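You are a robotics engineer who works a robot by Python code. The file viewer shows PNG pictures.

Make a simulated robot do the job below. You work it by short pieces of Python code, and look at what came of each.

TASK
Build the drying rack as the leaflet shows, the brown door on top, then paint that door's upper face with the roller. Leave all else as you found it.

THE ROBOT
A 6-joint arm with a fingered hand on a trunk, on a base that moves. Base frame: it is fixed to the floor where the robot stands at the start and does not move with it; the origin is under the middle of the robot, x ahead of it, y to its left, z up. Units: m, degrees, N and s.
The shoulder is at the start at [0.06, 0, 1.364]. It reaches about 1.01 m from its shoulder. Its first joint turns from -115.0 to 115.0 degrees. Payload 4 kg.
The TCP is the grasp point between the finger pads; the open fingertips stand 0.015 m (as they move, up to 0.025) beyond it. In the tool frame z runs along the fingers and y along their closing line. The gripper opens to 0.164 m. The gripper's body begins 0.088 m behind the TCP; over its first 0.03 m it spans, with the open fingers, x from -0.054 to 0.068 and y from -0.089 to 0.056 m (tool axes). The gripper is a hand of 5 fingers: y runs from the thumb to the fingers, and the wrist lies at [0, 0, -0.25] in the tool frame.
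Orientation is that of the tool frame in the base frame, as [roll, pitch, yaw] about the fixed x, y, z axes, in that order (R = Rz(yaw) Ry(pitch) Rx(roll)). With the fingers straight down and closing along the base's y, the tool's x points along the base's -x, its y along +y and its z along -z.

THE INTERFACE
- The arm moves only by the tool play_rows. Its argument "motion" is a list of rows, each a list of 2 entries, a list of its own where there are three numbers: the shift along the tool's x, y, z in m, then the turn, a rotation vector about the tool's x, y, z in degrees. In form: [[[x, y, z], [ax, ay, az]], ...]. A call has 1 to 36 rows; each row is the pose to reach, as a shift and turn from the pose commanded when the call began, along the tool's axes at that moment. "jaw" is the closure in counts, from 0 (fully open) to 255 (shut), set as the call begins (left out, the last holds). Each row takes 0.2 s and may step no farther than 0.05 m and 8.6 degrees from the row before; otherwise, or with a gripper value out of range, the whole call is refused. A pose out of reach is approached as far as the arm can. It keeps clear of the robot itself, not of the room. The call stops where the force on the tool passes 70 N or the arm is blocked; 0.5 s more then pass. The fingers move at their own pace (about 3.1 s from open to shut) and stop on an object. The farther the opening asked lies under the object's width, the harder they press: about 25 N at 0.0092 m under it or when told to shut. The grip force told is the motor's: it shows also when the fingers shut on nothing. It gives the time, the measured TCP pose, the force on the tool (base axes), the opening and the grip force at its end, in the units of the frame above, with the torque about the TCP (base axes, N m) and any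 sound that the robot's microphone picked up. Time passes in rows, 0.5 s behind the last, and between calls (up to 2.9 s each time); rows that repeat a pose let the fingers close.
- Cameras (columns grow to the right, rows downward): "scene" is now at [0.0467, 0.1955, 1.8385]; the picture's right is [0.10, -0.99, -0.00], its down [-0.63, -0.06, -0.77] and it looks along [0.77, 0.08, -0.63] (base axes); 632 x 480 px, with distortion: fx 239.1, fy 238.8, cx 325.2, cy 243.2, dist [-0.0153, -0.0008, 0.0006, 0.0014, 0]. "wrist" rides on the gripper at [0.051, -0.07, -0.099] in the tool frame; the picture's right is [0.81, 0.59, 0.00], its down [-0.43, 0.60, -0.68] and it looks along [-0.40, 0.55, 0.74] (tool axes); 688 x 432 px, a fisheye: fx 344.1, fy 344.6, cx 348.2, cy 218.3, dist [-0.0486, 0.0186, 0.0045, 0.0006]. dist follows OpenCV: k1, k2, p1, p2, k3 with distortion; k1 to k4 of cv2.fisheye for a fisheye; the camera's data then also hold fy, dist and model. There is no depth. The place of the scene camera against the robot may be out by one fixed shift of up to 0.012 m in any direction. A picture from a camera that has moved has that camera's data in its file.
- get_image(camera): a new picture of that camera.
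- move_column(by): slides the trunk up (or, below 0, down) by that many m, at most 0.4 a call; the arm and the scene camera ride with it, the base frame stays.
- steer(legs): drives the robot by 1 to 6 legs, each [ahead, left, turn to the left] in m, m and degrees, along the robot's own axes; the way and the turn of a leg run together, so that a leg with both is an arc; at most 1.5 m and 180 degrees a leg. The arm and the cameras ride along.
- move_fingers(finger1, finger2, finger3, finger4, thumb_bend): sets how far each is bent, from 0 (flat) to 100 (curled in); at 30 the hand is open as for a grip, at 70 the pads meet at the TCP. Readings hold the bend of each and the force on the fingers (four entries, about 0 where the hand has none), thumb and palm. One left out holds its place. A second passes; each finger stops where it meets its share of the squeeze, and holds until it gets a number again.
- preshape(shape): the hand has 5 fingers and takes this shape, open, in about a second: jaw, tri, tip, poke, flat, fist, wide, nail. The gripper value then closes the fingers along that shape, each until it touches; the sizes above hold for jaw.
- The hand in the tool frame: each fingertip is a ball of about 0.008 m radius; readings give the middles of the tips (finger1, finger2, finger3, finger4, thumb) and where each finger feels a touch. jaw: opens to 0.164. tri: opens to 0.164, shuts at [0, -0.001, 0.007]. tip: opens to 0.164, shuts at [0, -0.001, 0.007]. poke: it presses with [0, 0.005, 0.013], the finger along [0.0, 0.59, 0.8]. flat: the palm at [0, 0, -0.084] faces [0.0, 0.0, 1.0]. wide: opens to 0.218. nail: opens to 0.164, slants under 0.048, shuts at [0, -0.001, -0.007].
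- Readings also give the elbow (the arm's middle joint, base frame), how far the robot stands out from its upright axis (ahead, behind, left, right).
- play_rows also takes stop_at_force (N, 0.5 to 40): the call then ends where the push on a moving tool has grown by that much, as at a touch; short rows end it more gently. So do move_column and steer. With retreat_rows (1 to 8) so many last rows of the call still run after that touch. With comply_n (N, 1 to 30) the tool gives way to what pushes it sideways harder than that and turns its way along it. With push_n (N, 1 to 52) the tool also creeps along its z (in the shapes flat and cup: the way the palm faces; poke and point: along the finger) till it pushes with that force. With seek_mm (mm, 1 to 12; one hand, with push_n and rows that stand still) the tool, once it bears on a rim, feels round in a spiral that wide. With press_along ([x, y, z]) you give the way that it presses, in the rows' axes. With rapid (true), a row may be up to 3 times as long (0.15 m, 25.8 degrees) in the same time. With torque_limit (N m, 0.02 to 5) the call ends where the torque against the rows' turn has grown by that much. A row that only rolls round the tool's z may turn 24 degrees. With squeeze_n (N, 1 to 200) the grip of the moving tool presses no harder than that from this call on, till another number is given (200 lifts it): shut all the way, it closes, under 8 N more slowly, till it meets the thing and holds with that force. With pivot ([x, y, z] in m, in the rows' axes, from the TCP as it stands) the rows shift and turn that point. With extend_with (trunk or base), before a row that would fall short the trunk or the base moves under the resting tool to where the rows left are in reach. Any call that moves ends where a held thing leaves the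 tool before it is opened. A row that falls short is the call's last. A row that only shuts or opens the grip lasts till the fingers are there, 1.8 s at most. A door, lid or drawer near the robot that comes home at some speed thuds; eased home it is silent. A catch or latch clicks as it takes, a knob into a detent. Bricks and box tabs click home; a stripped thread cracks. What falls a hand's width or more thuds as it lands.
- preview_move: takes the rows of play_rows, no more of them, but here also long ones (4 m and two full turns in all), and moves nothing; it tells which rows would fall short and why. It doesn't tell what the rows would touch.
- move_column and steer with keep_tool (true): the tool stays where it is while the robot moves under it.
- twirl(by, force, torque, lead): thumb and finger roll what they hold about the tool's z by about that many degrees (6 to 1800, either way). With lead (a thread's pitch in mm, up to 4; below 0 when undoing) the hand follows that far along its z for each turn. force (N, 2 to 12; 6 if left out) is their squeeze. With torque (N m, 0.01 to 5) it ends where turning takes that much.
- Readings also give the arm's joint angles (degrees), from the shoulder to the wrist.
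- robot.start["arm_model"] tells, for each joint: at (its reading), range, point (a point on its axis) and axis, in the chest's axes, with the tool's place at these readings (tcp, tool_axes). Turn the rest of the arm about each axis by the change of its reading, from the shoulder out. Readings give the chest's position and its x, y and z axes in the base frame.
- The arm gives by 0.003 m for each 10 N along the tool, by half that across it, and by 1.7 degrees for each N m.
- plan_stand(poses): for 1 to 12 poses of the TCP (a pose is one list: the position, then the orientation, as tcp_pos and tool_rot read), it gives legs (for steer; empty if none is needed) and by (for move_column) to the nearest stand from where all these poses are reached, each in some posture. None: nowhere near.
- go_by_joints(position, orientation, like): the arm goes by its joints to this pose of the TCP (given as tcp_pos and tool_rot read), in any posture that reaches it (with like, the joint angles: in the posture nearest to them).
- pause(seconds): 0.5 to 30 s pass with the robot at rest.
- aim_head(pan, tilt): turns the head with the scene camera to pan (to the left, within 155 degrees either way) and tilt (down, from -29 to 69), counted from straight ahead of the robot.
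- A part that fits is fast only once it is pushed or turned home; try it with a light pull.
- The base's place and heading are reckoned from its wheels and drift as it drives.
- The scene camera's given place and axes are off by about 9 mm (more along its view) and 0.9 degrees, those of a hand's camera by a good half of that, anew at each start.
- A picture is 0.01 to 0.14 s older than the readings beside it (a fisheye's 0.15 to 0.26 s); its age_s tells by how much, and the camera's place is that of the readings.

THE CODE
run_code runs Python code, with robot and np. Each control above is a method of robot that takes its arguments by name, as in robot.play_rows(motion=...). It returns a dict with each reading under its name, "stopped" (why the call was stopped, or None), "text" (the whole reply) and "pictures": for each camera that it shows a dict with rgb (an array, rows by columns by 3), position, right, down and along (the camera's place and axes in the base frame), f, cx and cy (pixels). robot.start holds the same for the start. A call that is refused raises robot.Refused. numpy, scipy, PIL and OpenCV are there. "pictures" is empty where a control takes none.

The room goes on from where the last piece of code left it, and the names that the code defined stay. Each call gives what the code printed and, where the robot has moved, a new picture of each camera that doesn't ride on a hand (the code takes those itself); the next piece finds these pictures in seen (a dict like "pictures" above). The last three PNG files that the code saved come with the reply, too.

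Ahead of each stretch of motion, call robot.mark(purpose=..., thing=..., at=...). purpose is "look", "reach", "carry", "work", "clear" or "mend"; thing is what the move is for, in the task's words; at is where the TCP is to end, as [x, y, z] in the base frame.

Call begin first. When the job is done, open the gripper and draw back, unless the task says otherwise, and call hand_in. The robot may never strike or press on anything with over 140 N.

Request:
begin()

```text
The code runs in /workdir/runs/start0.
t: 0.0
tcp_pos: [0.4304, -0.2536, 0.9682]
tool_rot: [-180.0, -0.2, 180.0]
force: [-0.1, -0.1, -0.4]
ft_torque: [0.0, -0.02, 0.05]
grip_width: 0.1637
grip_force: 0.1
shape: jaw
bend: [30.0, 30.0, 30.0, 30.0, 30.0]
finger forces: [0.0, 0.1, 0.0, 0.0, 0.0, 0.0]
fingertips: [[0.0854, -0.028, 0.0073], [0.0524, 0.0727, 0.0075], [-0.0531, 0.073, 0.0069], [-0.0851, -0.0281, 0.0072], [-0.0004, -0.0906, 0.0072]]
joint angles: [34.6, 44.7, 0.0, 115.7, -0.1, 19.6, -124.5]
elbow: [0.2891, -0.1554, 1.587]
trunk travel left (down, up): [-0.892, 0.098]
robot x, y, heading: [0.0014, 0.0017, -0.2]
stands out: [0.527, 0.308, 0.308, 0.354]
chest position: [0.0011, 0.0007, 1.364]
chest axes: [[1.0, 0.0, -0.0013], [0.0, 1.0, 0.0003], [0.0013, -0.0003, 1.0]]
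head pan, tilt: [5.8, 39.1]
at 0 s; pictures: scene
```

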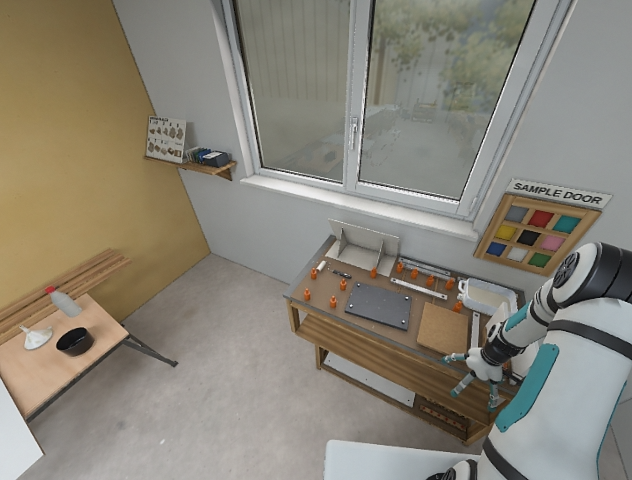

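```python
import numpy as np, cv2
from PIL import Image
print({k:(v if k!='pictures' else list(v.keys())) for k,v in robot.start.items() if k!='text'})
p=robot.start['pictures']['scene']
print({k:v for k,v in p.items() if k!='rgb'})
def crop(p,box,s,name):
    im=Image.fromarray(p['rgb'] if isinstance(p,dict) else p).crop(box)
    im=im.resize((int(im.width*s),int(im.height*s)),Image.LANCZOS); im.save(name)
crop(p,(270,190,550,440),4,'a.png')
crop(p,(130,100,250,190),8,'b.png')
w=robot.get_image(camera='wrist')
print(w.keys())
Image.fromarray(w['pictures']['wrist']['rgb']).save('c.png')
```

```text
{'stopped': None, 't': 0.0, 'tcp_pos': [0.4304, -0.2536, 0.9682], 'tool_rot': [-180.0, -0.2, 180.0], 'force': [-0.1, -0.1, -0.4], 'ft_torque': [0.0, -0.02, 0.05], 'grip_width': 0.1637, 'grip_force': 0.1, 'shape': 'jaw', 'bend': [30.0, 30.0, 30.0, 30.0, 30.0], 'finger forces': [0.0, 0.1, 0.0, 0.0, 0.0, 0.0], 'fingertips': [[0.0854, -0.028, 0.0073], [0.0524, 0.0727, 0.0075], [-0.0531, 0.073, 0.0069], [-0.0851, -0.0281, 0.0072], [-0.0004, -0.0906, 0.0072]], 'joint angles': [34.6, 44.7, 0.0, 115.7, -0.1, 19.6, -124.5], 'elbow': [0.2891, -0.1554, 1.587], 'trunk travel left (down, up)': [-0.892, 0.098], 'robot x, y, heading': [0.0014, 0.0017, -0.2], 'stands out': [0.527, 0.308, 0.308, 0.354], 'chest position': [0.0011, 0.0007, 1.364], 'chest axes': [[1.0, 0.0, -0.0013], [0.0, 1.0, 0.0003], [0.0013, -0.0003, 1.0]], 'head pan, tilt': [5.8, 39.1], 'pictures': ['scene', 'wrist'], 'arm_model': {'at': [34.56, 44.7, 0.0, 115.68, -0.08, 19.6, -124.49], 'range': [[-112.0, 112.0], [-18.0, 155.0], [0.0, 0.0], [2.0, 147.0], [-164.0, 164.0], [-81.0, 81.0], [-172.0, 172.0]], 'point': [[0.0583, 0.0004, -0.0996], [0.0582, 0.0004, 0.0004], [0.1194, -0.0418, 0.0757], [0.2851, -0.156, 0.2241], [0.3512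, -0.2015, 0.1154], [0.4275, -0.254, -0.1434], [0.4276, -0.254, -0.2134]], 'axis': [[0.0013, -0.0003, -1.0], [0.5673, 0.8235, 0.0005], [0.0, 0.0, 0.0], [0.5673, 0.8235, 0.0005], [0.2777, -0.1907, -0.9415], [0.5663, 0.8242, 0.0001], [0.0013, -0.0008, -1.0]], 'slides': [False, False, False, False, False, False, False], 'tcp': [0.4279, -0.2542, -0.3934], 'tool_axes': [[-1.0, 0.0001, -0.0013], [0.0001, 1.0, -0.0008], [0.0013, -0.0008, -1.0]]}}
{'position': array([0.0467, 0.1955, 1.8385]), 'right': array([ 1.006e-01, -9.949e-01, -4.000e-04]), 'down': array([-0.6291, -0.0633, -0.7747]), 'along': array([ 0.7708,  0.0782, -0.6323]), 'f': 239.1, 'cx': 325.2, 'cy': 243.2, 'fy': 238.8, 'dist': array([-0.0153, -0.0008,  0.0006,  0.0014,  0.    ]), 'model': 'radial', 'age_s': 0.032}
dict_keys(['stopped', 'text', 'taken', 'pictures'])
at 0 s; pictures: a.png, b.png, c.png
```

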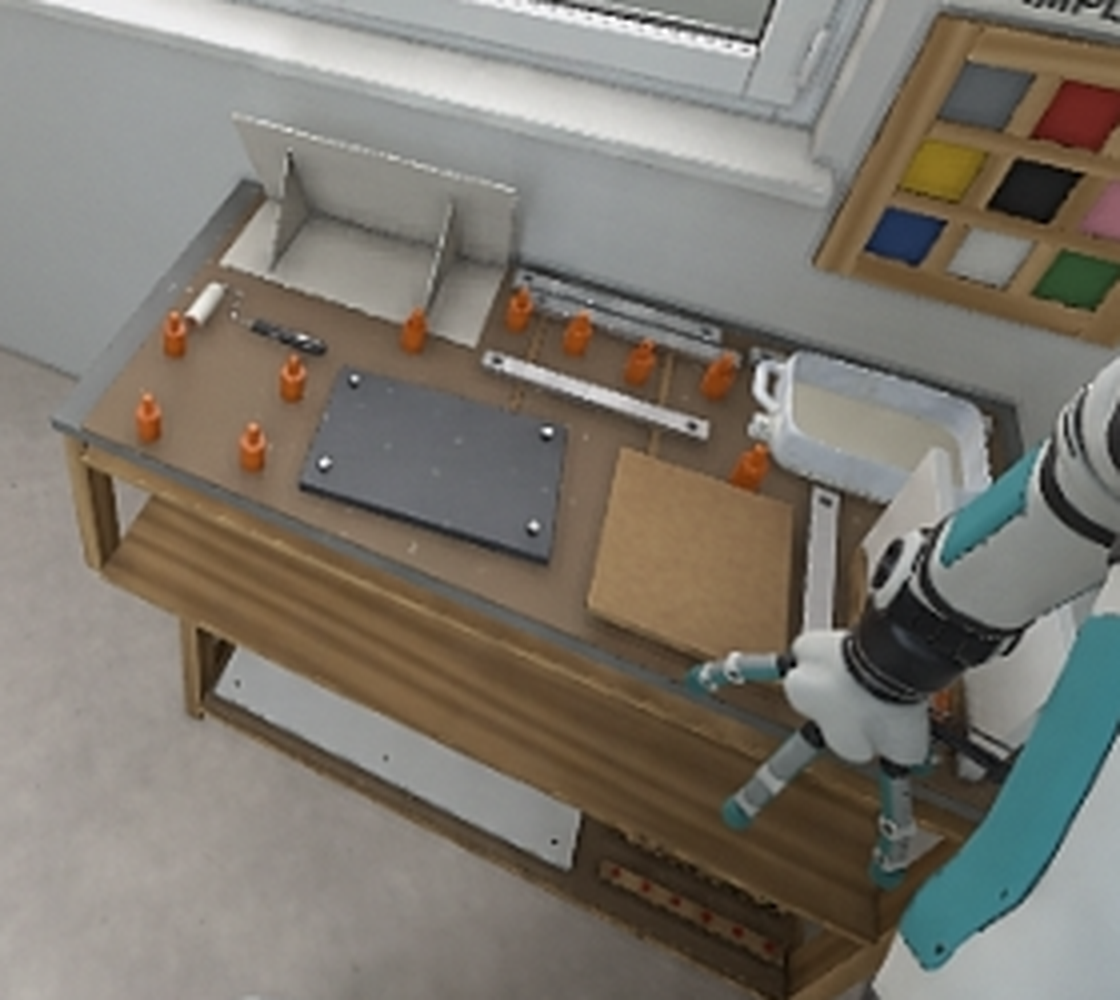

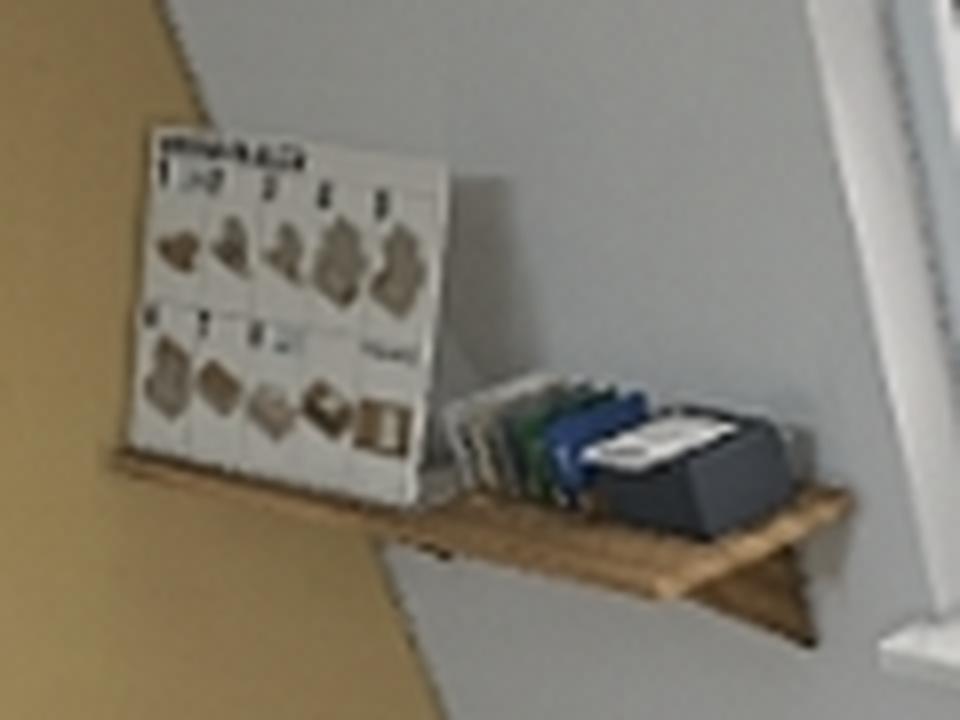

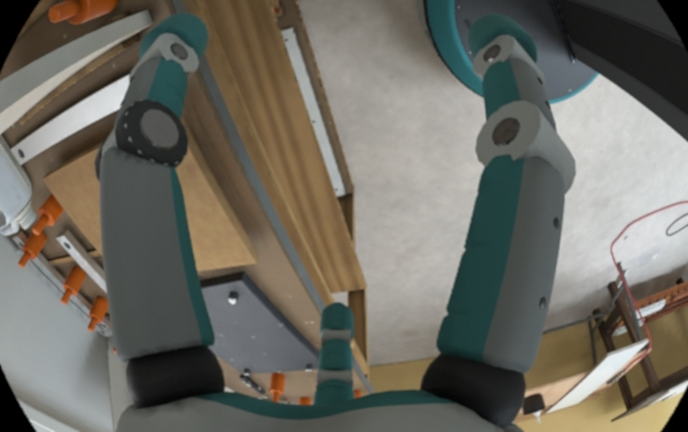

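```python
robot.mark(purpose="look", thing="the workbench and the leaflet", at=[0.43,-0.254,0.968])
r=robot.aim_head(pan=-40, tilt=42)
print(r['text'])
p=robot.get_image(camera='scene')['pictures']['scene']
P1=p
print({k:v for k,v in p.items() if k!='rgb'})
crop(p,(0,0,632,480),2,'a.png')
```

```text
t: 1.5
tcp_pos: [0.4304, -0.254, 0.9683]
tool_rot: [-180.0, -0.2, 180.0]
force: [0.2, -0.2, -0.4]
ft_torque: [0.0, -0.01, 0.02]
grip_width: 0.1637
grip_force: 0.1
shape: jaw
bend: [30.0, 30.0, 30.0, 30.0, 30.0]
finger forces: [0.0, 0.0, 0.1, 0.0, 0.0, 0.0]
fingertips: [[0.0854, -0.028, 0.0073], [0.0524, 0.0727, 0.0075], [-0.0531, 0.073, 0.0069], [-0.0851, -0.0281, 0.0072], [-0.0004, -0.0906, 0.0072]]
joint angles: [34.6, 44.7, 0.0, 115.6, -0.1, 19.7, -124.5]
elbow: [0.2891, -0.156, 1.5845]
trunk travel left (down, up): [-0.892, 0.098]
robot x, y, heading: [0.0014, 0.0017, -0.2]
stands out: [0.527, 0.308, 0.308, 0.354]
chest position: [0.0011, 0.0007, 1.364]
chest axes: [[1.0, 0.0, -0.0013], [0.0, 1.0, 0.0003], [0.0013, -0.0003, 1.0]]
head pan, tilt: [-40.0, 42.0]
{'position': array([0.0206, 0.1193, 1.8333]), 'right': array([-6.431e-01, -7.658e-01,  6.000e-04]), 'down': array([-0.5133,  0.4305, -0.7424]), 'along': array([ 0.5683, -0.4777, -0.67  ]), 'f': 239.1, 'cx': 325.2, 'cy': 243.2, 'fy': 238.8, 'dist': array([-0.0153, -0.0008,  0.0006,  0.0014,  0.    ]), 'model': 'radial', 'age_s': 0.027}
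at 2 s; pictures: scene, a.png
```

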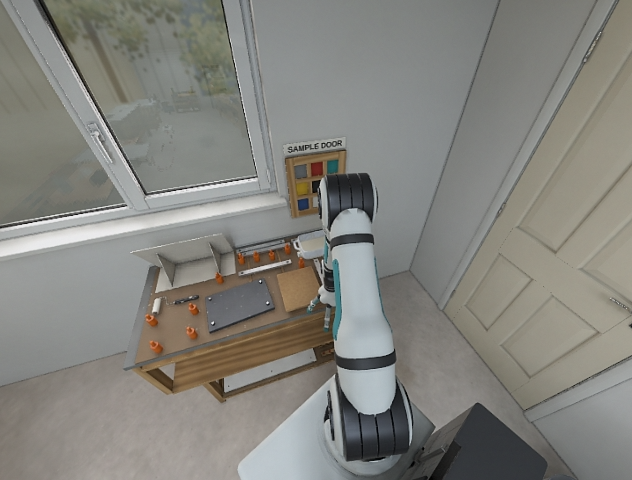

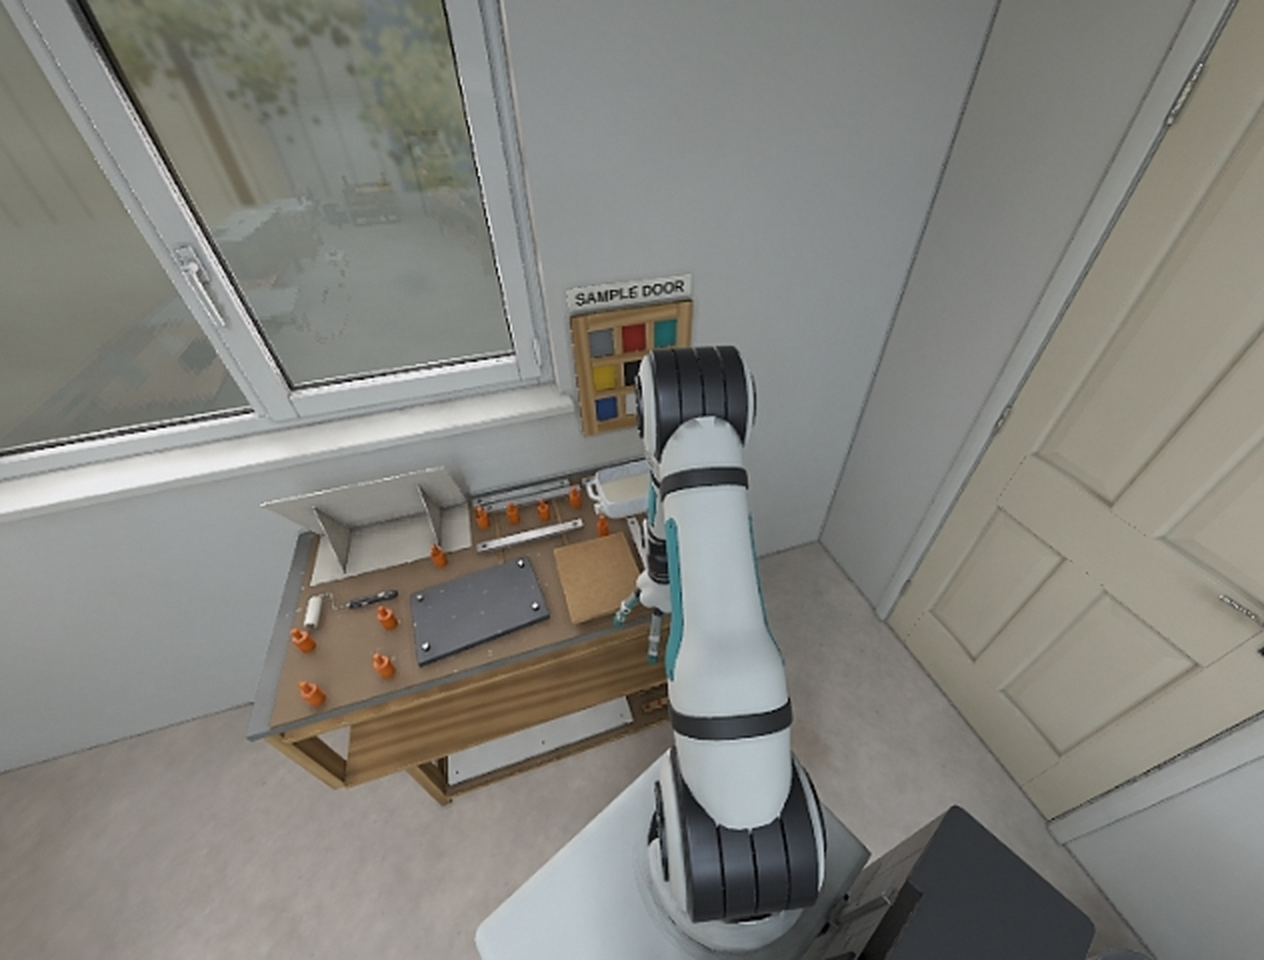

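```python
from scipy.spatial.transform import Rotation as Rot
P0=robot.start['pictures']['scene']
def KD(p):
    K=np.array([[p['f'],0,p['cx']],[0,p.get('fy',p['f']),p['cy']],[0,0,1.]]); return K,np.array(p['dist'],float)
def Rc(p): return np.array([p['right'],p['down'],p['along']]).T
def ray(p,uv):
    K,D=KD(p); pts=np.array(uv,float).reshape(-1,1,2)
    if p['model']=='radial': n=cv2.undistortPoints(pts,K,D).reshape(-1,2)
    else: n=cv2.fisheye.undistortPoints(pts,K,D[:4]).reshape(-1,2)
    d=np.c_[n,np.ones(len(n))]@Rc(p).T
    return d/np.linalg.norm(d,axis=1)[:,None]
def onz(p,uv,z):
    d=ray(p,uv); o=np.array(p['position']); t=(z-o[2])/d[:,2]
    return o+d*t[:,None]
def proj(p,X):
    X=np.array(X,float).reshape(-1,3); c=(X-np.array(p['position']))@Rc(p)
    K,D=KD(p)
    if p['model']=='radial':
        return cv2.projectPoints(c.reshape(-1,1,3),np.zeros(3),np.zeros(3),K,D)[0].reshape(-1,2)
    r=np.hypot(c[:,0],c[:,1]); th=np.arctan2(r,c[:,2]); td=th*(1+D[0]*th**2+D[1]*th**4+D[2]*th**6+D[3]*th**8)
    s=td/np.maximum(r,1e-12)
    return np.c_[K[0,0]*c[:,0]*s+K[0,2],K[1,1]*c[:,1]*s+K[1,2]]
def tri(obs):
    A=np.zeros((3,3));b=np.zeros(3)
    for p,uv in obs:
        d=ray(p,[uv])[0];M=np.eye(3)-np.outer(d,d);A+=M;b+=M@np.array(p['position'])
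    X=np.linalg.solve(A,b)
    return X,[np.round(proj(p,X)[0]-uv,1) for p,uv in obs]
np.set_printoptions(precision=4,suppress=True,linewidth=150)
print(robot.start['pictures']['wrist']['model'])
W0=w['pictures']['wrist']; print({k:v for k,v in W0.items() if k!='rgb'})
# plate near pin, door corner
print(tri([(P0,(270+533/4,190+526/4)),(W0,(233,297))]))
print(tri([(P0,(270+588/4,190+607/4)),(W0,(254,264))]))
print(tri([(P0,(270+324/4,190+463/4)),(W0,(309,367))]))
for z in [0.7,0.75,0.8]:
    print(z,onz(P0,[(283,296),(331,236),(523,291),(512,398)],z))
# floor / wall
print(onz(P0,[(212,253),(290,286),(318,368)],0), onz(P1,[(410,270),(0,386),(440,308),(525,410),(222,401)],0))
crop(P1,(120,215,350,410),5,'a.png')
```

```text
fisheye
{'position': array([ 0.3793, -0.3253,  1.0664]), 'right': array([-0.8091,  0.5878,  0.0013]), 'down': array([0.4334, 0.5949, 0.677 ]), 'along': array([ 0.3971,  0.5483, -0.736 ]), 'f': 344.1, 'cx': 348.2, 'cy': 218.3, 'fy': 344.6, 'dist': array([-0.0486,  0.0186,  0.0045,  0.0006]), 'model': 'fisheye', 'age_s': 0.18}
(array([ 0.7331, -0.1119,  0.8143]), [array([-0.3,  0.5]), array([-1.8,  1. ])])
(array([ 0.6292, -0.1553,  0.8302]), [array([ 0.1, -0.3]), array([ 1.1, -0.7])])
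(array([0.8089, 0.1387, 0.8077]), [array([ 0.1, -0.2]), array([ 0.4, -0.2])])
0.7 [[ 0.9161  0.5357  0.7   ]
 [ 1.5278  0.3002  0.7   ]
 [ 1.0973 -0.9074  0.7   ]
 [ 0.4827 -0.5528  0.7   ]]
0.75 [[ 0.8779  0.5207  0.75  ]
 [ 1.4628  0.2956  0.75  ]
 [ 1.0512 -0.859   0.75  ]
 [ 0.4636 -0.5199  0.75  ]]
0.8 [[ 0.8397  0.5058  0.8   ]
 [ 1.3977  0.291   0.8   ]
 [ 1.005  -0.8106  0.8   ]
 [ 0.4444 -0.4871  0.8   ]]
[[ 1.9769  1.7163  0.    ]
 [ 1.5798  0.7046 -0.    ]
 [ 0.8217  0.3291  0.    ]] [[ 0.7082 -1.5874  0.    ]
 [ 1.9045  1.5489  0.    ]
 [ 0.2714 -1.4142  0.    ]
 [-0.5025 -1.1399  0.    ]
 [ 0.8176  0.3463  0.    ]]
at 2 s; pictures: a.png
```

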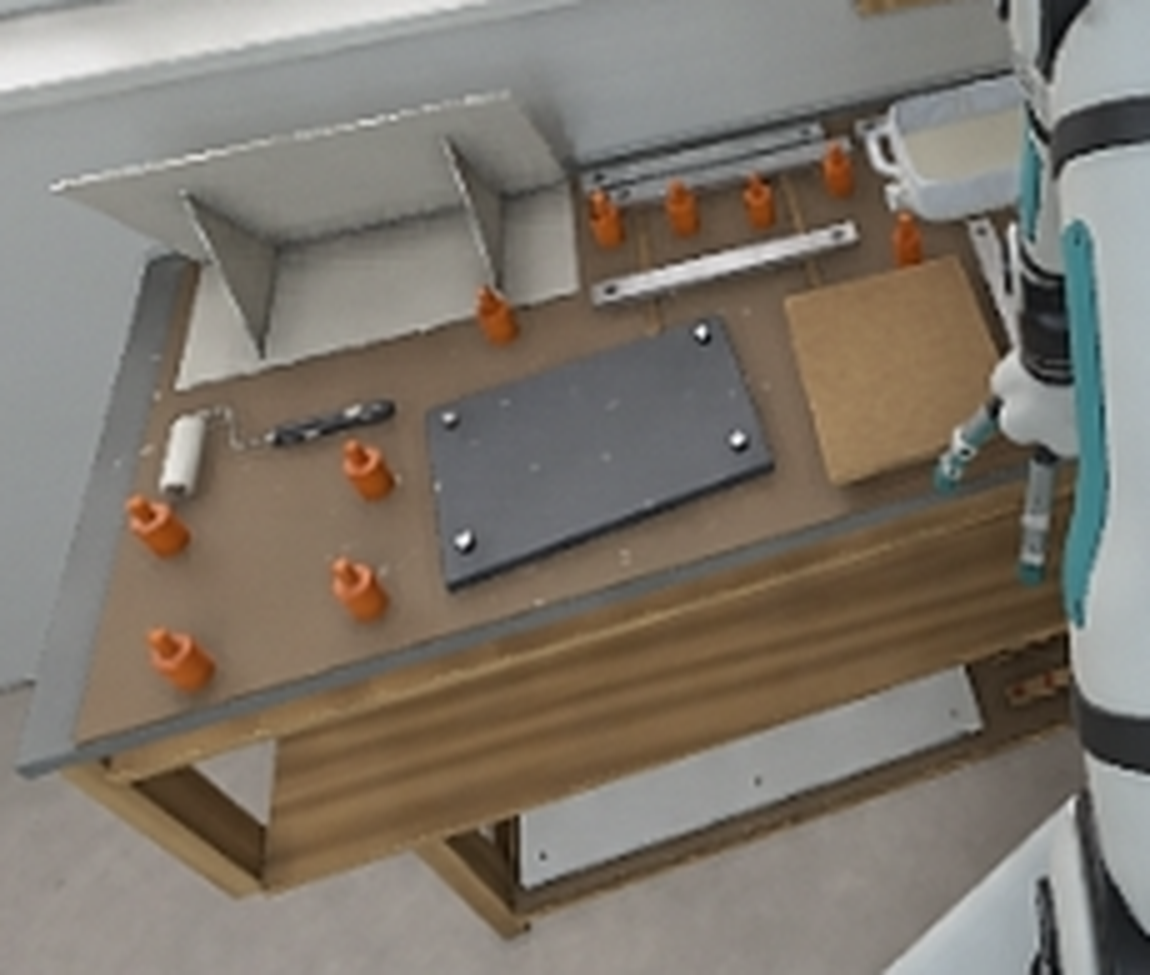

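```python
crop(W0,(0,0,260,260),4,'a.png')
crop(P0,(450,270,570,410),7,'b.png')
```

```text
at 2 s; pictures: a.png, b.png
```

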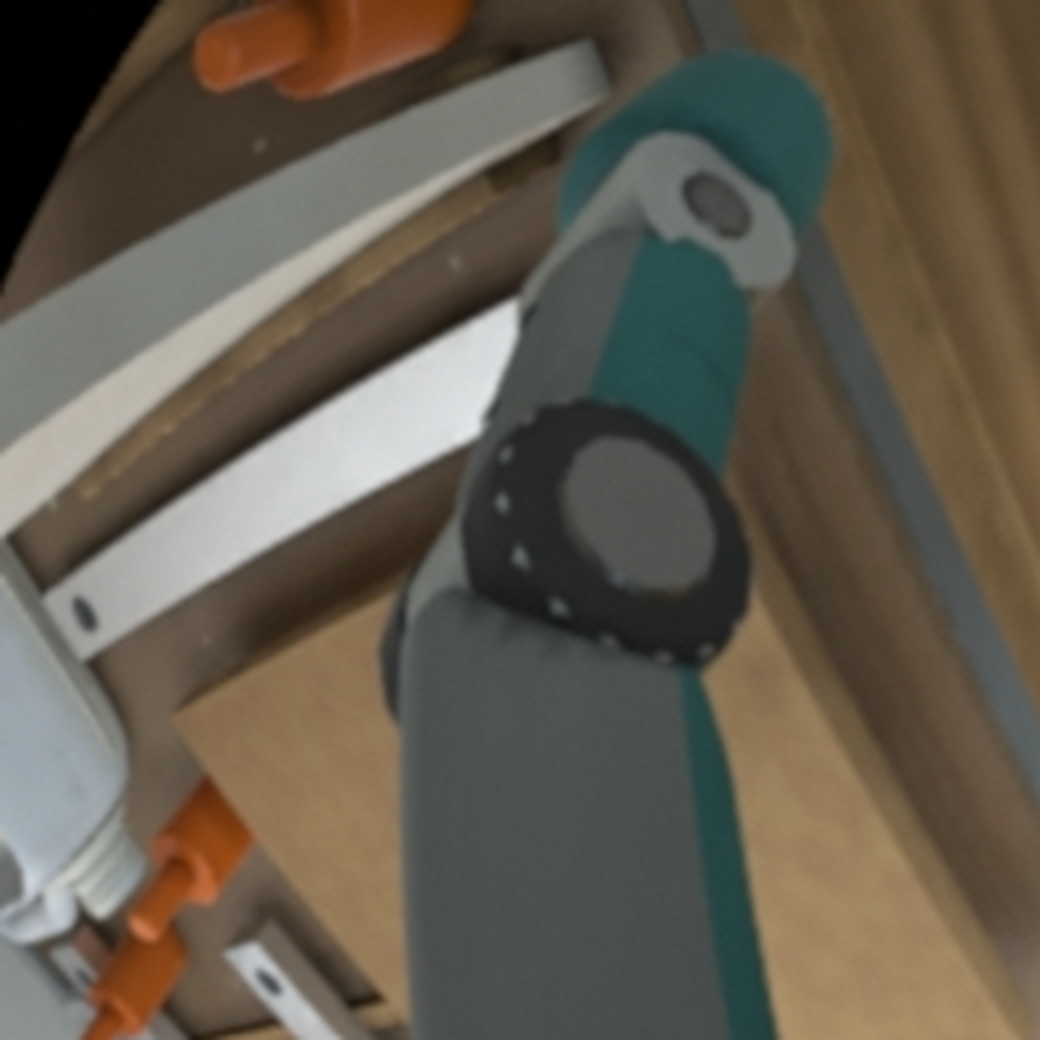

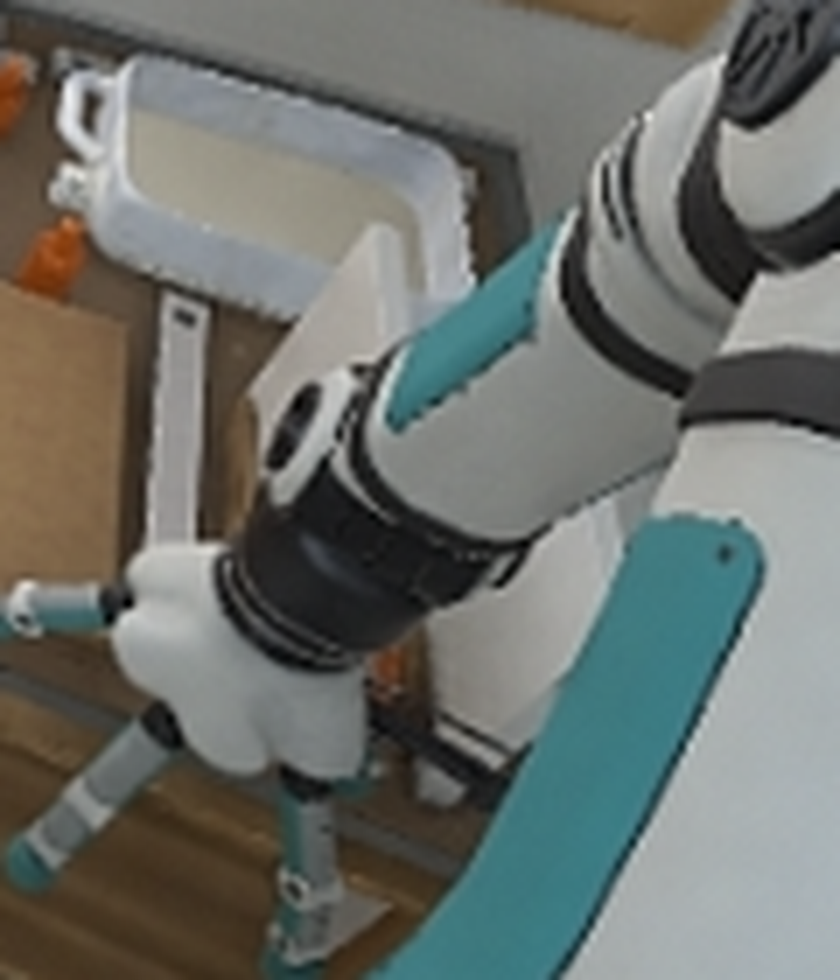

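```python
robot.mark(purpose="look", thing="the leaflet", at=[0.43,-0.254,0.968])
r=robot.aim_head(pan=72, tilt=28)
P2=robot.get_image(camera='scene')['pictures']['scene']
print({k:v for k,v in P2.items() if k!='rgb'})
crop(P2,(0,0,632,480),2,'a.png')
```

```text
{'position': array([-0.0226,  0.2926,  1.8599]), 'right': array([ 0.951 , -0.3093, -0.0013]), 'down': array([-0.1462, -0.4457, -0.8832]), 'along': array([ 0.2726,  0.8401, -0.469 ]), 'f': 239.1, 'cx': 325.2, 'cy': 243.2, 'fy': 238.8, 'dist': array([-0.0153, -0.0008,  0.0006,  0.0014,  0.    ]), 'model': 'radial', 'age_s': 0.023}
at 4 s; pictures: scene, a.png
```

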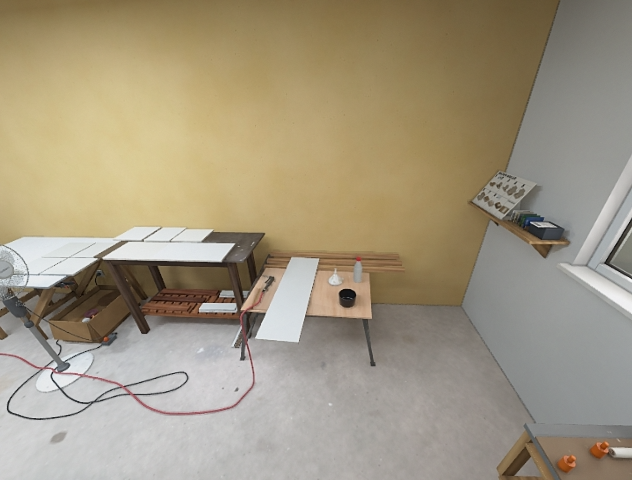

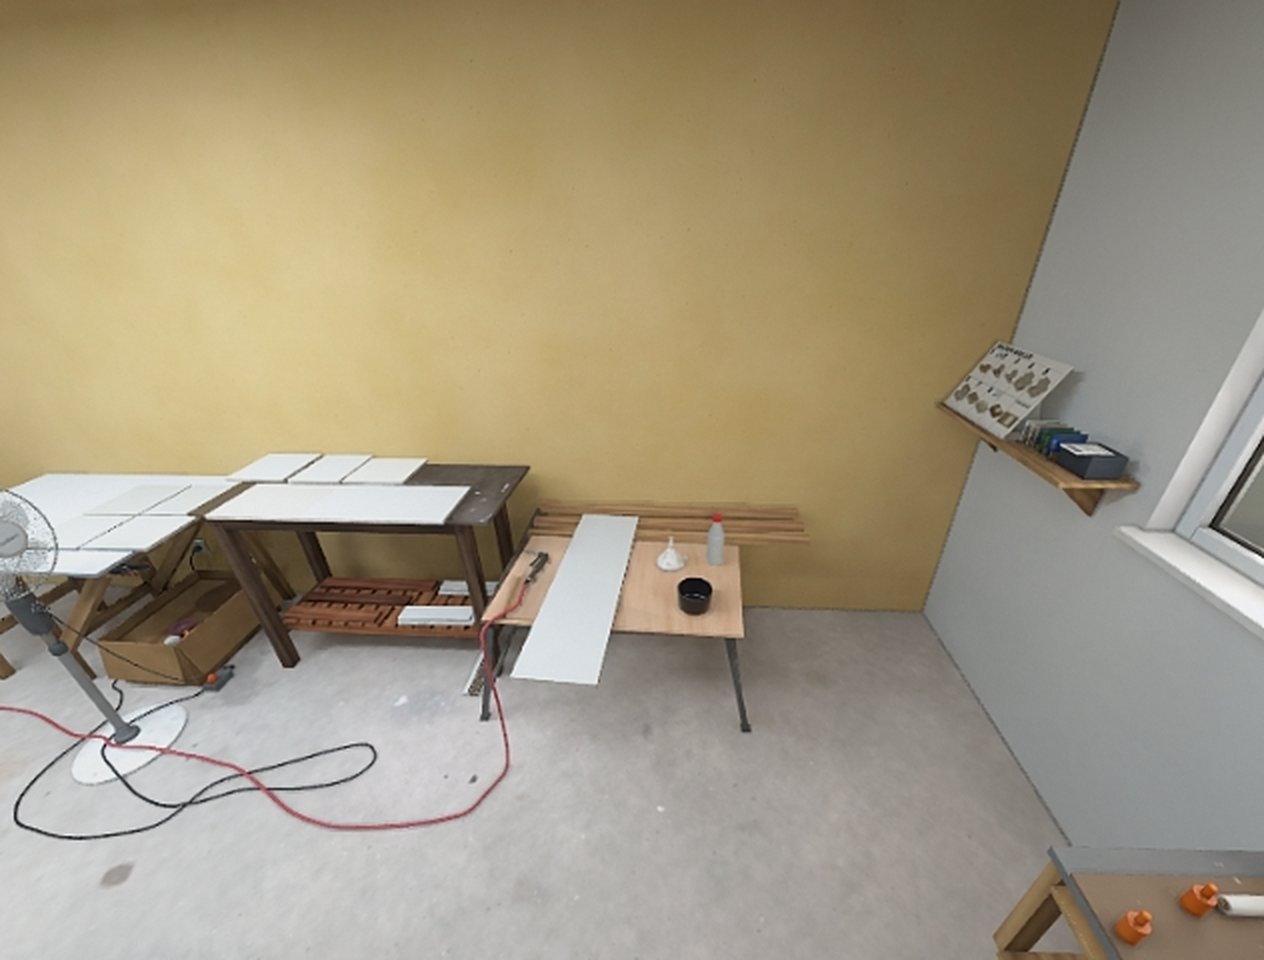

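```python
crop(P2,(465,160,575,260),9,'a.png')
print(tri([(P0,(130+152/8,100+128/8)),(P2,(499,170.5))]))
print(tri([(P0,(130+417/8,100+505/8)),(P2,(503,219))]))
n=np.array([0.9335,-0.3586,0])
def onplane(p,uv,n,d):
    r=ray(p,uv);o=np.array(p['position']);t=(d-o@n)/(r@n);return o+r*t[:,None]
for d in (1.05,1.1,1.2):
    print(onplane(P0,[(149,116),(186,120),(182,163),(146,156),(237,161),(213,174)],n,d))
print(onz(P2,[(461,305),(372,365),(243,359),(255,385),(535,422)],0))
```

```text
(array([1.7218, 1.5842, 1.5071]), [array([-0.7, -1.8]), array([-0.5,  1.6])])
(array([1.4028, 1.226 , 1.307 ]), [array([-0.7, -1.8]), array([-0.6,  1.7])])
[[1.7388 1.5983 1.4923]
 [1.6008 1.239  1.4991]
 [1.6756 1.4339 1.1874]
 [1.8366 1.8531 1.1731]
 [1.4697 0.8978 1.2942]
 [1.5644 1.1445 1.159 ]]
[[1.8174 1.6635 1.4762]
 [1.6729 1.2875 1.4833]
 [1.7513 1.4914 1.1571]
 [1.9198 1.9301 1.1422]
 [1.5358 0.9304 1.2689]
 [1.6349 1.1886 1.1274]]
[[1.9746 1.7938 1.4441]
 [1.8173 1.3844 1.4518]
 [1.9026 1.6065 1.0966]
 [2.0861 2.084  1.0804]
 [1.668  0.9956 1.2183]
 [1.7759 1.2767 1.0643]]
[[ 2.0434  1.7509  0.    ]
 [ 0.7531  1.406   0.    ]
 [-0.2875  1.8023  0.    ]
 [-0.2029  1.5343  0.    ]
 [ 1.62    0.6571  0.    ]]
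at 4 s; pictures: a.png
```

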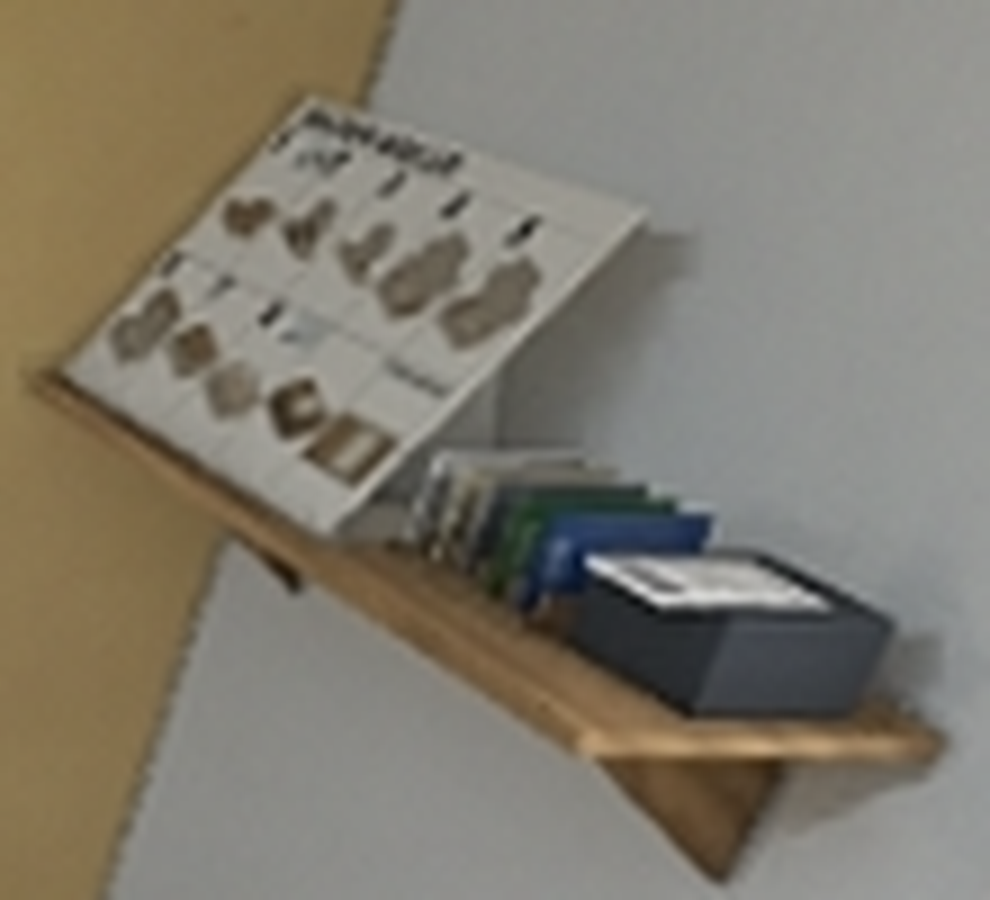

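```python
a=np.radians(-21.5)
U=np.array([np.cos(a),np.sin(a),0]);V=np.array([-np.sin(a),np.cos(a),0]);Z=np.array([0,0,1.])
B=np.array([U,V,Z])
def tob(X): return np.array(X)@B.T
def fromb(X): return np.array(X)@B
c4=lambda pts:[(270+x/4-0.5,190+y/4-0.5) for x,y in pts]
for z in (0.79,0.81):
    print('front',tob(onz(P0,c4([(52,425),(400,575),(700,697),(960,825)]),z)))
    print('back',tob(onz(P0,c4([(245,180),(1018,405)]),z)))
    print('stand base',tob(onz(P0,c4([(222,263),(477,345),(515,272)]),z)))
for d in (1.0,1.05,1.1):
    print('top',tob(onplane(P0,c4([(235,115),(517,190)]),U,d)))
print('floor',tob(onz(P0,[(212,253),(290,286)],0)),tob(onz(P1,[(410,270),(0,386)],0)))
for d in (1.18,1.23,1.3):
    print('sill',tob(onplane(P0,[(240,181),(476,233),(345,192),(470,218)],U,d)))
crop(P0,(220,130,520,290),4,'a.png')
```

```text
front [[ 0.6021  0.7874  0.79  ]
 [ 0.6079  0.2911  0.79  ]
 [ 0.6188 -0.0434  0.79  ]
 [ 0.6027 -0.2867  0.79  ]]
back [[ 1.2208  0.7981  0.79  ]
 [ 1.249  -0.3967  0.79  ]]
stand base [[1.0021 0.7322 0.79  ]
 [1.0141 0.3121 0.79  ]
 [1.1996 0.3015 0.79  ]]
front [[ 0.59    0.7761  0.81  ]
 [ 0.5958  0.2893  0.81  ]
 [ 0.6064 -0.0388  0.81  ]
 [ 0.5906 -0.2775  0.81  ]]
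back [[ 1.197   0.7867  0.81  ]
 [ 1.2246 -0.3854  0.81  ]]
stand base [[0.9825 0.722  0.81  ]
 [0.9943 0.3099 0.81  ]
 [1.1762 0.2995 0.81  ]]
top [[1.     0.7099 1.0858]
 [1.     0.3078 1.0927]]
top [[1.05   0.7347 1.0492]
 [1.05   0.3131 1.0565]]
top [[1.1    0.7596 1.0125]
 [1.1    0.3184 1.0202]]
floor [[ 1.2103  2.3214  0.    ]
 [ 1.2117  1.2346 -0.    ]] [[ 1.2407 -1.2173  0.    ]
 [ 1.2043  2.1391  0.    ]]
sill [[ 1.18    1.5473  1.0659]
 [ 1.18   -0.0358  1.1167]
 [ 1.18    0.6893  1.1737]
 [ 1.18    0.0176  1.191 ]]
sill [[ 1.23    1.6031  1.0339]
 [ 1.23   -0.0455  1.0868]
 [ 1.23    0.7096  1.1462]
 [ 1.23    0.0101  1.1642]]
sill [[ 1.3     1.6812  0.9892]
 [ 1.3    -0.0591  1.045 ]
 [ 1.3     0.738   1.1077]
 [ 1.3    -0.0004  1.1267]]
at 4 s; pictures: a.png
```

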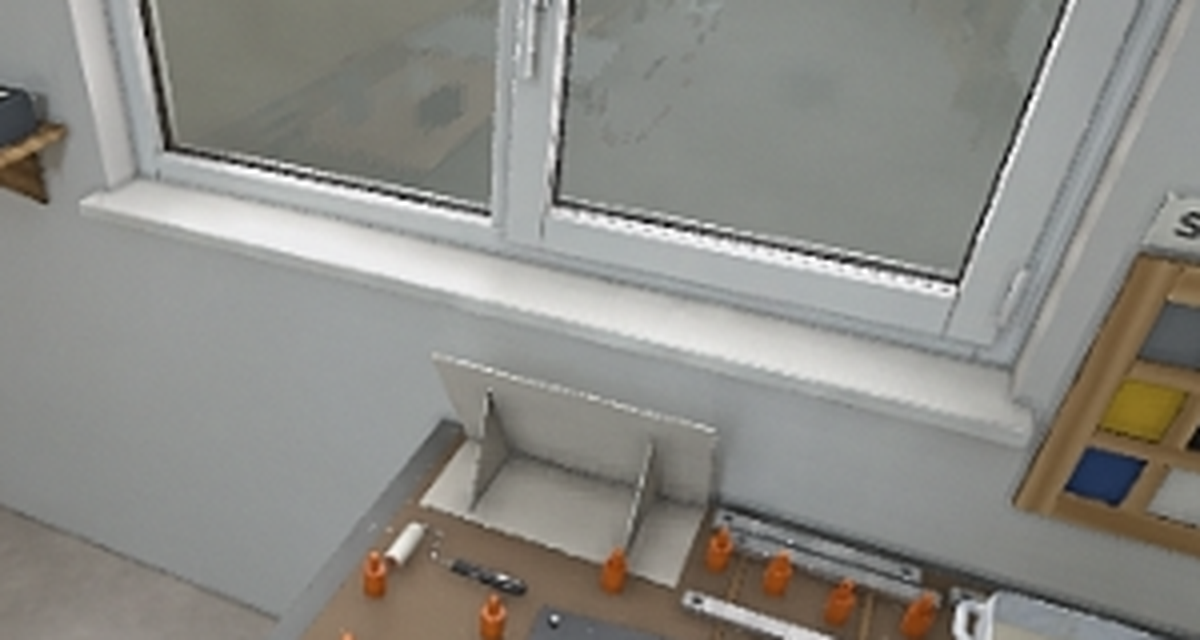

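```python
print(tri([(P0,(326,442)),(P1,(238,469))]))
AM=robot.start['arm_model']
def rotm(ax,deg): return Rot.from_rotvec(np.array(ax)/np.linalg.norm(ax)*np.radians(deg)).as_matrix()
JI=[0,1,3,4,5,6]
def fk(q):
    # q: 7 readings; returns tcp, R, joint points in chest axes
    R=np.eye(3);t=np.zeros(3);pts=[]
    for i in range(7):
        p=np.array(AM['point'][i]);pts.append(R@p+t)
        if i==2: continue
        Ri=rotm(AM['axis'][i],q[i]-AM['at'][i]);ti=p-Ri@p
        t=R@ti+t;R=R@Ri
    return R@np.array(AM['tcp'])+t, R@np.array(AM['tool_axes']).T, np.array(pts)
from scipy.optimize import least_squares
lo=np.array([AM['range'][i][0] for i in JI]);hi=np.array([AM['range'][i][1] for i in JI])
def ik(pos,R,q0):
    def full(x): q=np.zeros(7);q[JI]=x;return q
    def f(x):
        p,Rr,_=fk(full(x));return np.r_[(p-pos)*1000,Rot.from_matrix(Rr@R.T).as_rotvec()*300]
    s=least_squares(f,np.clip(np.array(q0)[JI],lo+1e-3,hi-1e-3),bounds=(lo,hi))
    return full(s.x),np.linalg.norm(s.fun)
print(fk([0,90,0,2,0,0,0]))
print(fk(AM['at']))
```

```text
(array([0.1477, 0.206 , 1.2871]), [array([-0.6,  2. ]), array([-0.4, -2.2])])
(array([ 1.0663,  0.0003, -0.0213]), array([[ 0.    ,  0.0337,  0.9994],
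       [ 1.    ,  0.0001, -0.    ],
       [-0.0001,  0.9994, -0.0337]]), array([[ 0.0583,  0.0004, -0.0996],
       [ 0.0582,  0.0004,  0.0004],
       [ 0.164 ,  0.0004,  0.0005],
       [ 0.4111,  0.0004, -0.0381],
       [ 0.5417,  0.0004, -0.0036],
       [ 0.8164,  0.0003, -0.0128],
       [ 0.8864,  0.0004, -0.0152]]))
(array([ 0.4279, -0.2542, -0.3934]), array([[-1.    ,  0.0001,  0.0013],
       [ 0.0001,  1.    , -0.0008],
       [-0.0013, -0.0008, -1.    ]]), array([[ 0.0583,  0.0004, -0.0996],
       [ 0.0582,  0.0004,  0.0004],
       [ 0.1194, -0.0418,  0.0757],
       [ 0.2851, -0.156 ,  0.2241],
       [ 0.3512, -0.2015,  0.1154],
       [ 0.4275, -0.254 , -0.1434],
       [ 0.4276, -0.254 , -0.2134]]))
at 4 s; pictures: none, as the robot has not moved
```

```python
def leg_to(cur,tgt):
    # cur,tgt: x,y,heading(deg)
    h=np.radians(cur[2]);d=np.array(tgt[:2])-np.array(cur[:2])
    d=np.array([[np.cos(h),np.sin(h)],[-np.sin(h),np.cos(h)]])@d
    th=np.radians(tgt[2]-cur[2])
    if abs(th)>1e-6:
        Vm=np.array([[np.sin(th),-(1-np.cos(th))],[1-np.cos(th),np.sin(th)]])/th
        d=np.linalg.solve(Vm,d)
    return [float(d[0]),float(d[1]),float(np.degrees(th))]
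t=fromb([0.24,0.30,0])
lg=leg_to([0.0014,0.0017,-0.2],[t[0],t[1],-21.5]);print(lg)
robot.mark(purpose="reach", thing="the workbench with the rack's parts", at=[float(x) for x in fromb([0.67,0.046,0.968])])
r=robot.steer(legs=[lg])
print(r['text'])
r=robot.aim_head(pan=-8, tilt=52)
P3=robot.get_image(camera='scene')['pictures']['scene']
W1=robot.get_image(camera='wrist')['pictures']['wrist']
print({k:v for k,v in P3.items() if k!='rgb'})
crop(P3,(170,120,490,340),4,'a.png')
crop(W1,(0,0,688,432),2,'b.png')
```

```text
[0.2919317776041094, 0.24998203247247158, -21.3]
t: 6.9
tcp_pos: [0.6311, -0.2088, 0.9685]
tool_rot: [-180.0, -0.1, 158.2]
force: [0.9, 0.1, 0.4]
ft_torque: [-0.01, 0.0, -0.03]
grip_width: 0.1637
grip_force: 0.1
shape: jaw
bend: [30.0, 30.0, 30.0, 30.0, 30.0]
finger forces: [0.0, 0.1, 0.0, 0.1, 0.1, 0.0]
fingertips: [[0.0854, -0.028, 0.0073], [0.0524, 0.0727, 0.0075], [-0.0531, 0.073, 0.0069], [-0.0851, -0.0281, 0.0072], [-0.0004, -0.0906, 0.0072]]
joint angles: [34.5, 44.7, 0.0, 115.7, -0.1, 19.7, -124.4]
elbow: [0.5344, -0.0624, 1.587]
trunk travel left (down, up): [-0.892, 0.098]
robot x, y, heading: [0.3217, 0.1874, -21.8]
stands out: [0.527, 0.321, 0.314, 0.353]
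chest position: [0.3278, 0.1866, 1.3623]
chest axes: [[0.9285, -0.3714, -0.0012], [0.3714, 0.9285, 0.0002], [0.001, -0.0007, 1.0]]
head pan, tilt: [72.0, 28.0]
{'position': array([0.4192, 0.3361, 1.8165]), 'right': array([-0.4966, -0.868 , -0.0001]), 'down': array([-0.6844,  0.3916, -0.615 ]), 'along': array([ 0.5339, -0.3053, -0.7885]), 'f': 239.1, 'cx': 325.2, 'cy': 243.2, 'fy': 238.8, 'dist': array([-0.0153, -0.0008,  0.0006,  0.0014,  0.    ]), 'model': 'radial', 'age_s': 0.029}
at 9 s; pictures: scene, a.png, b.png
```

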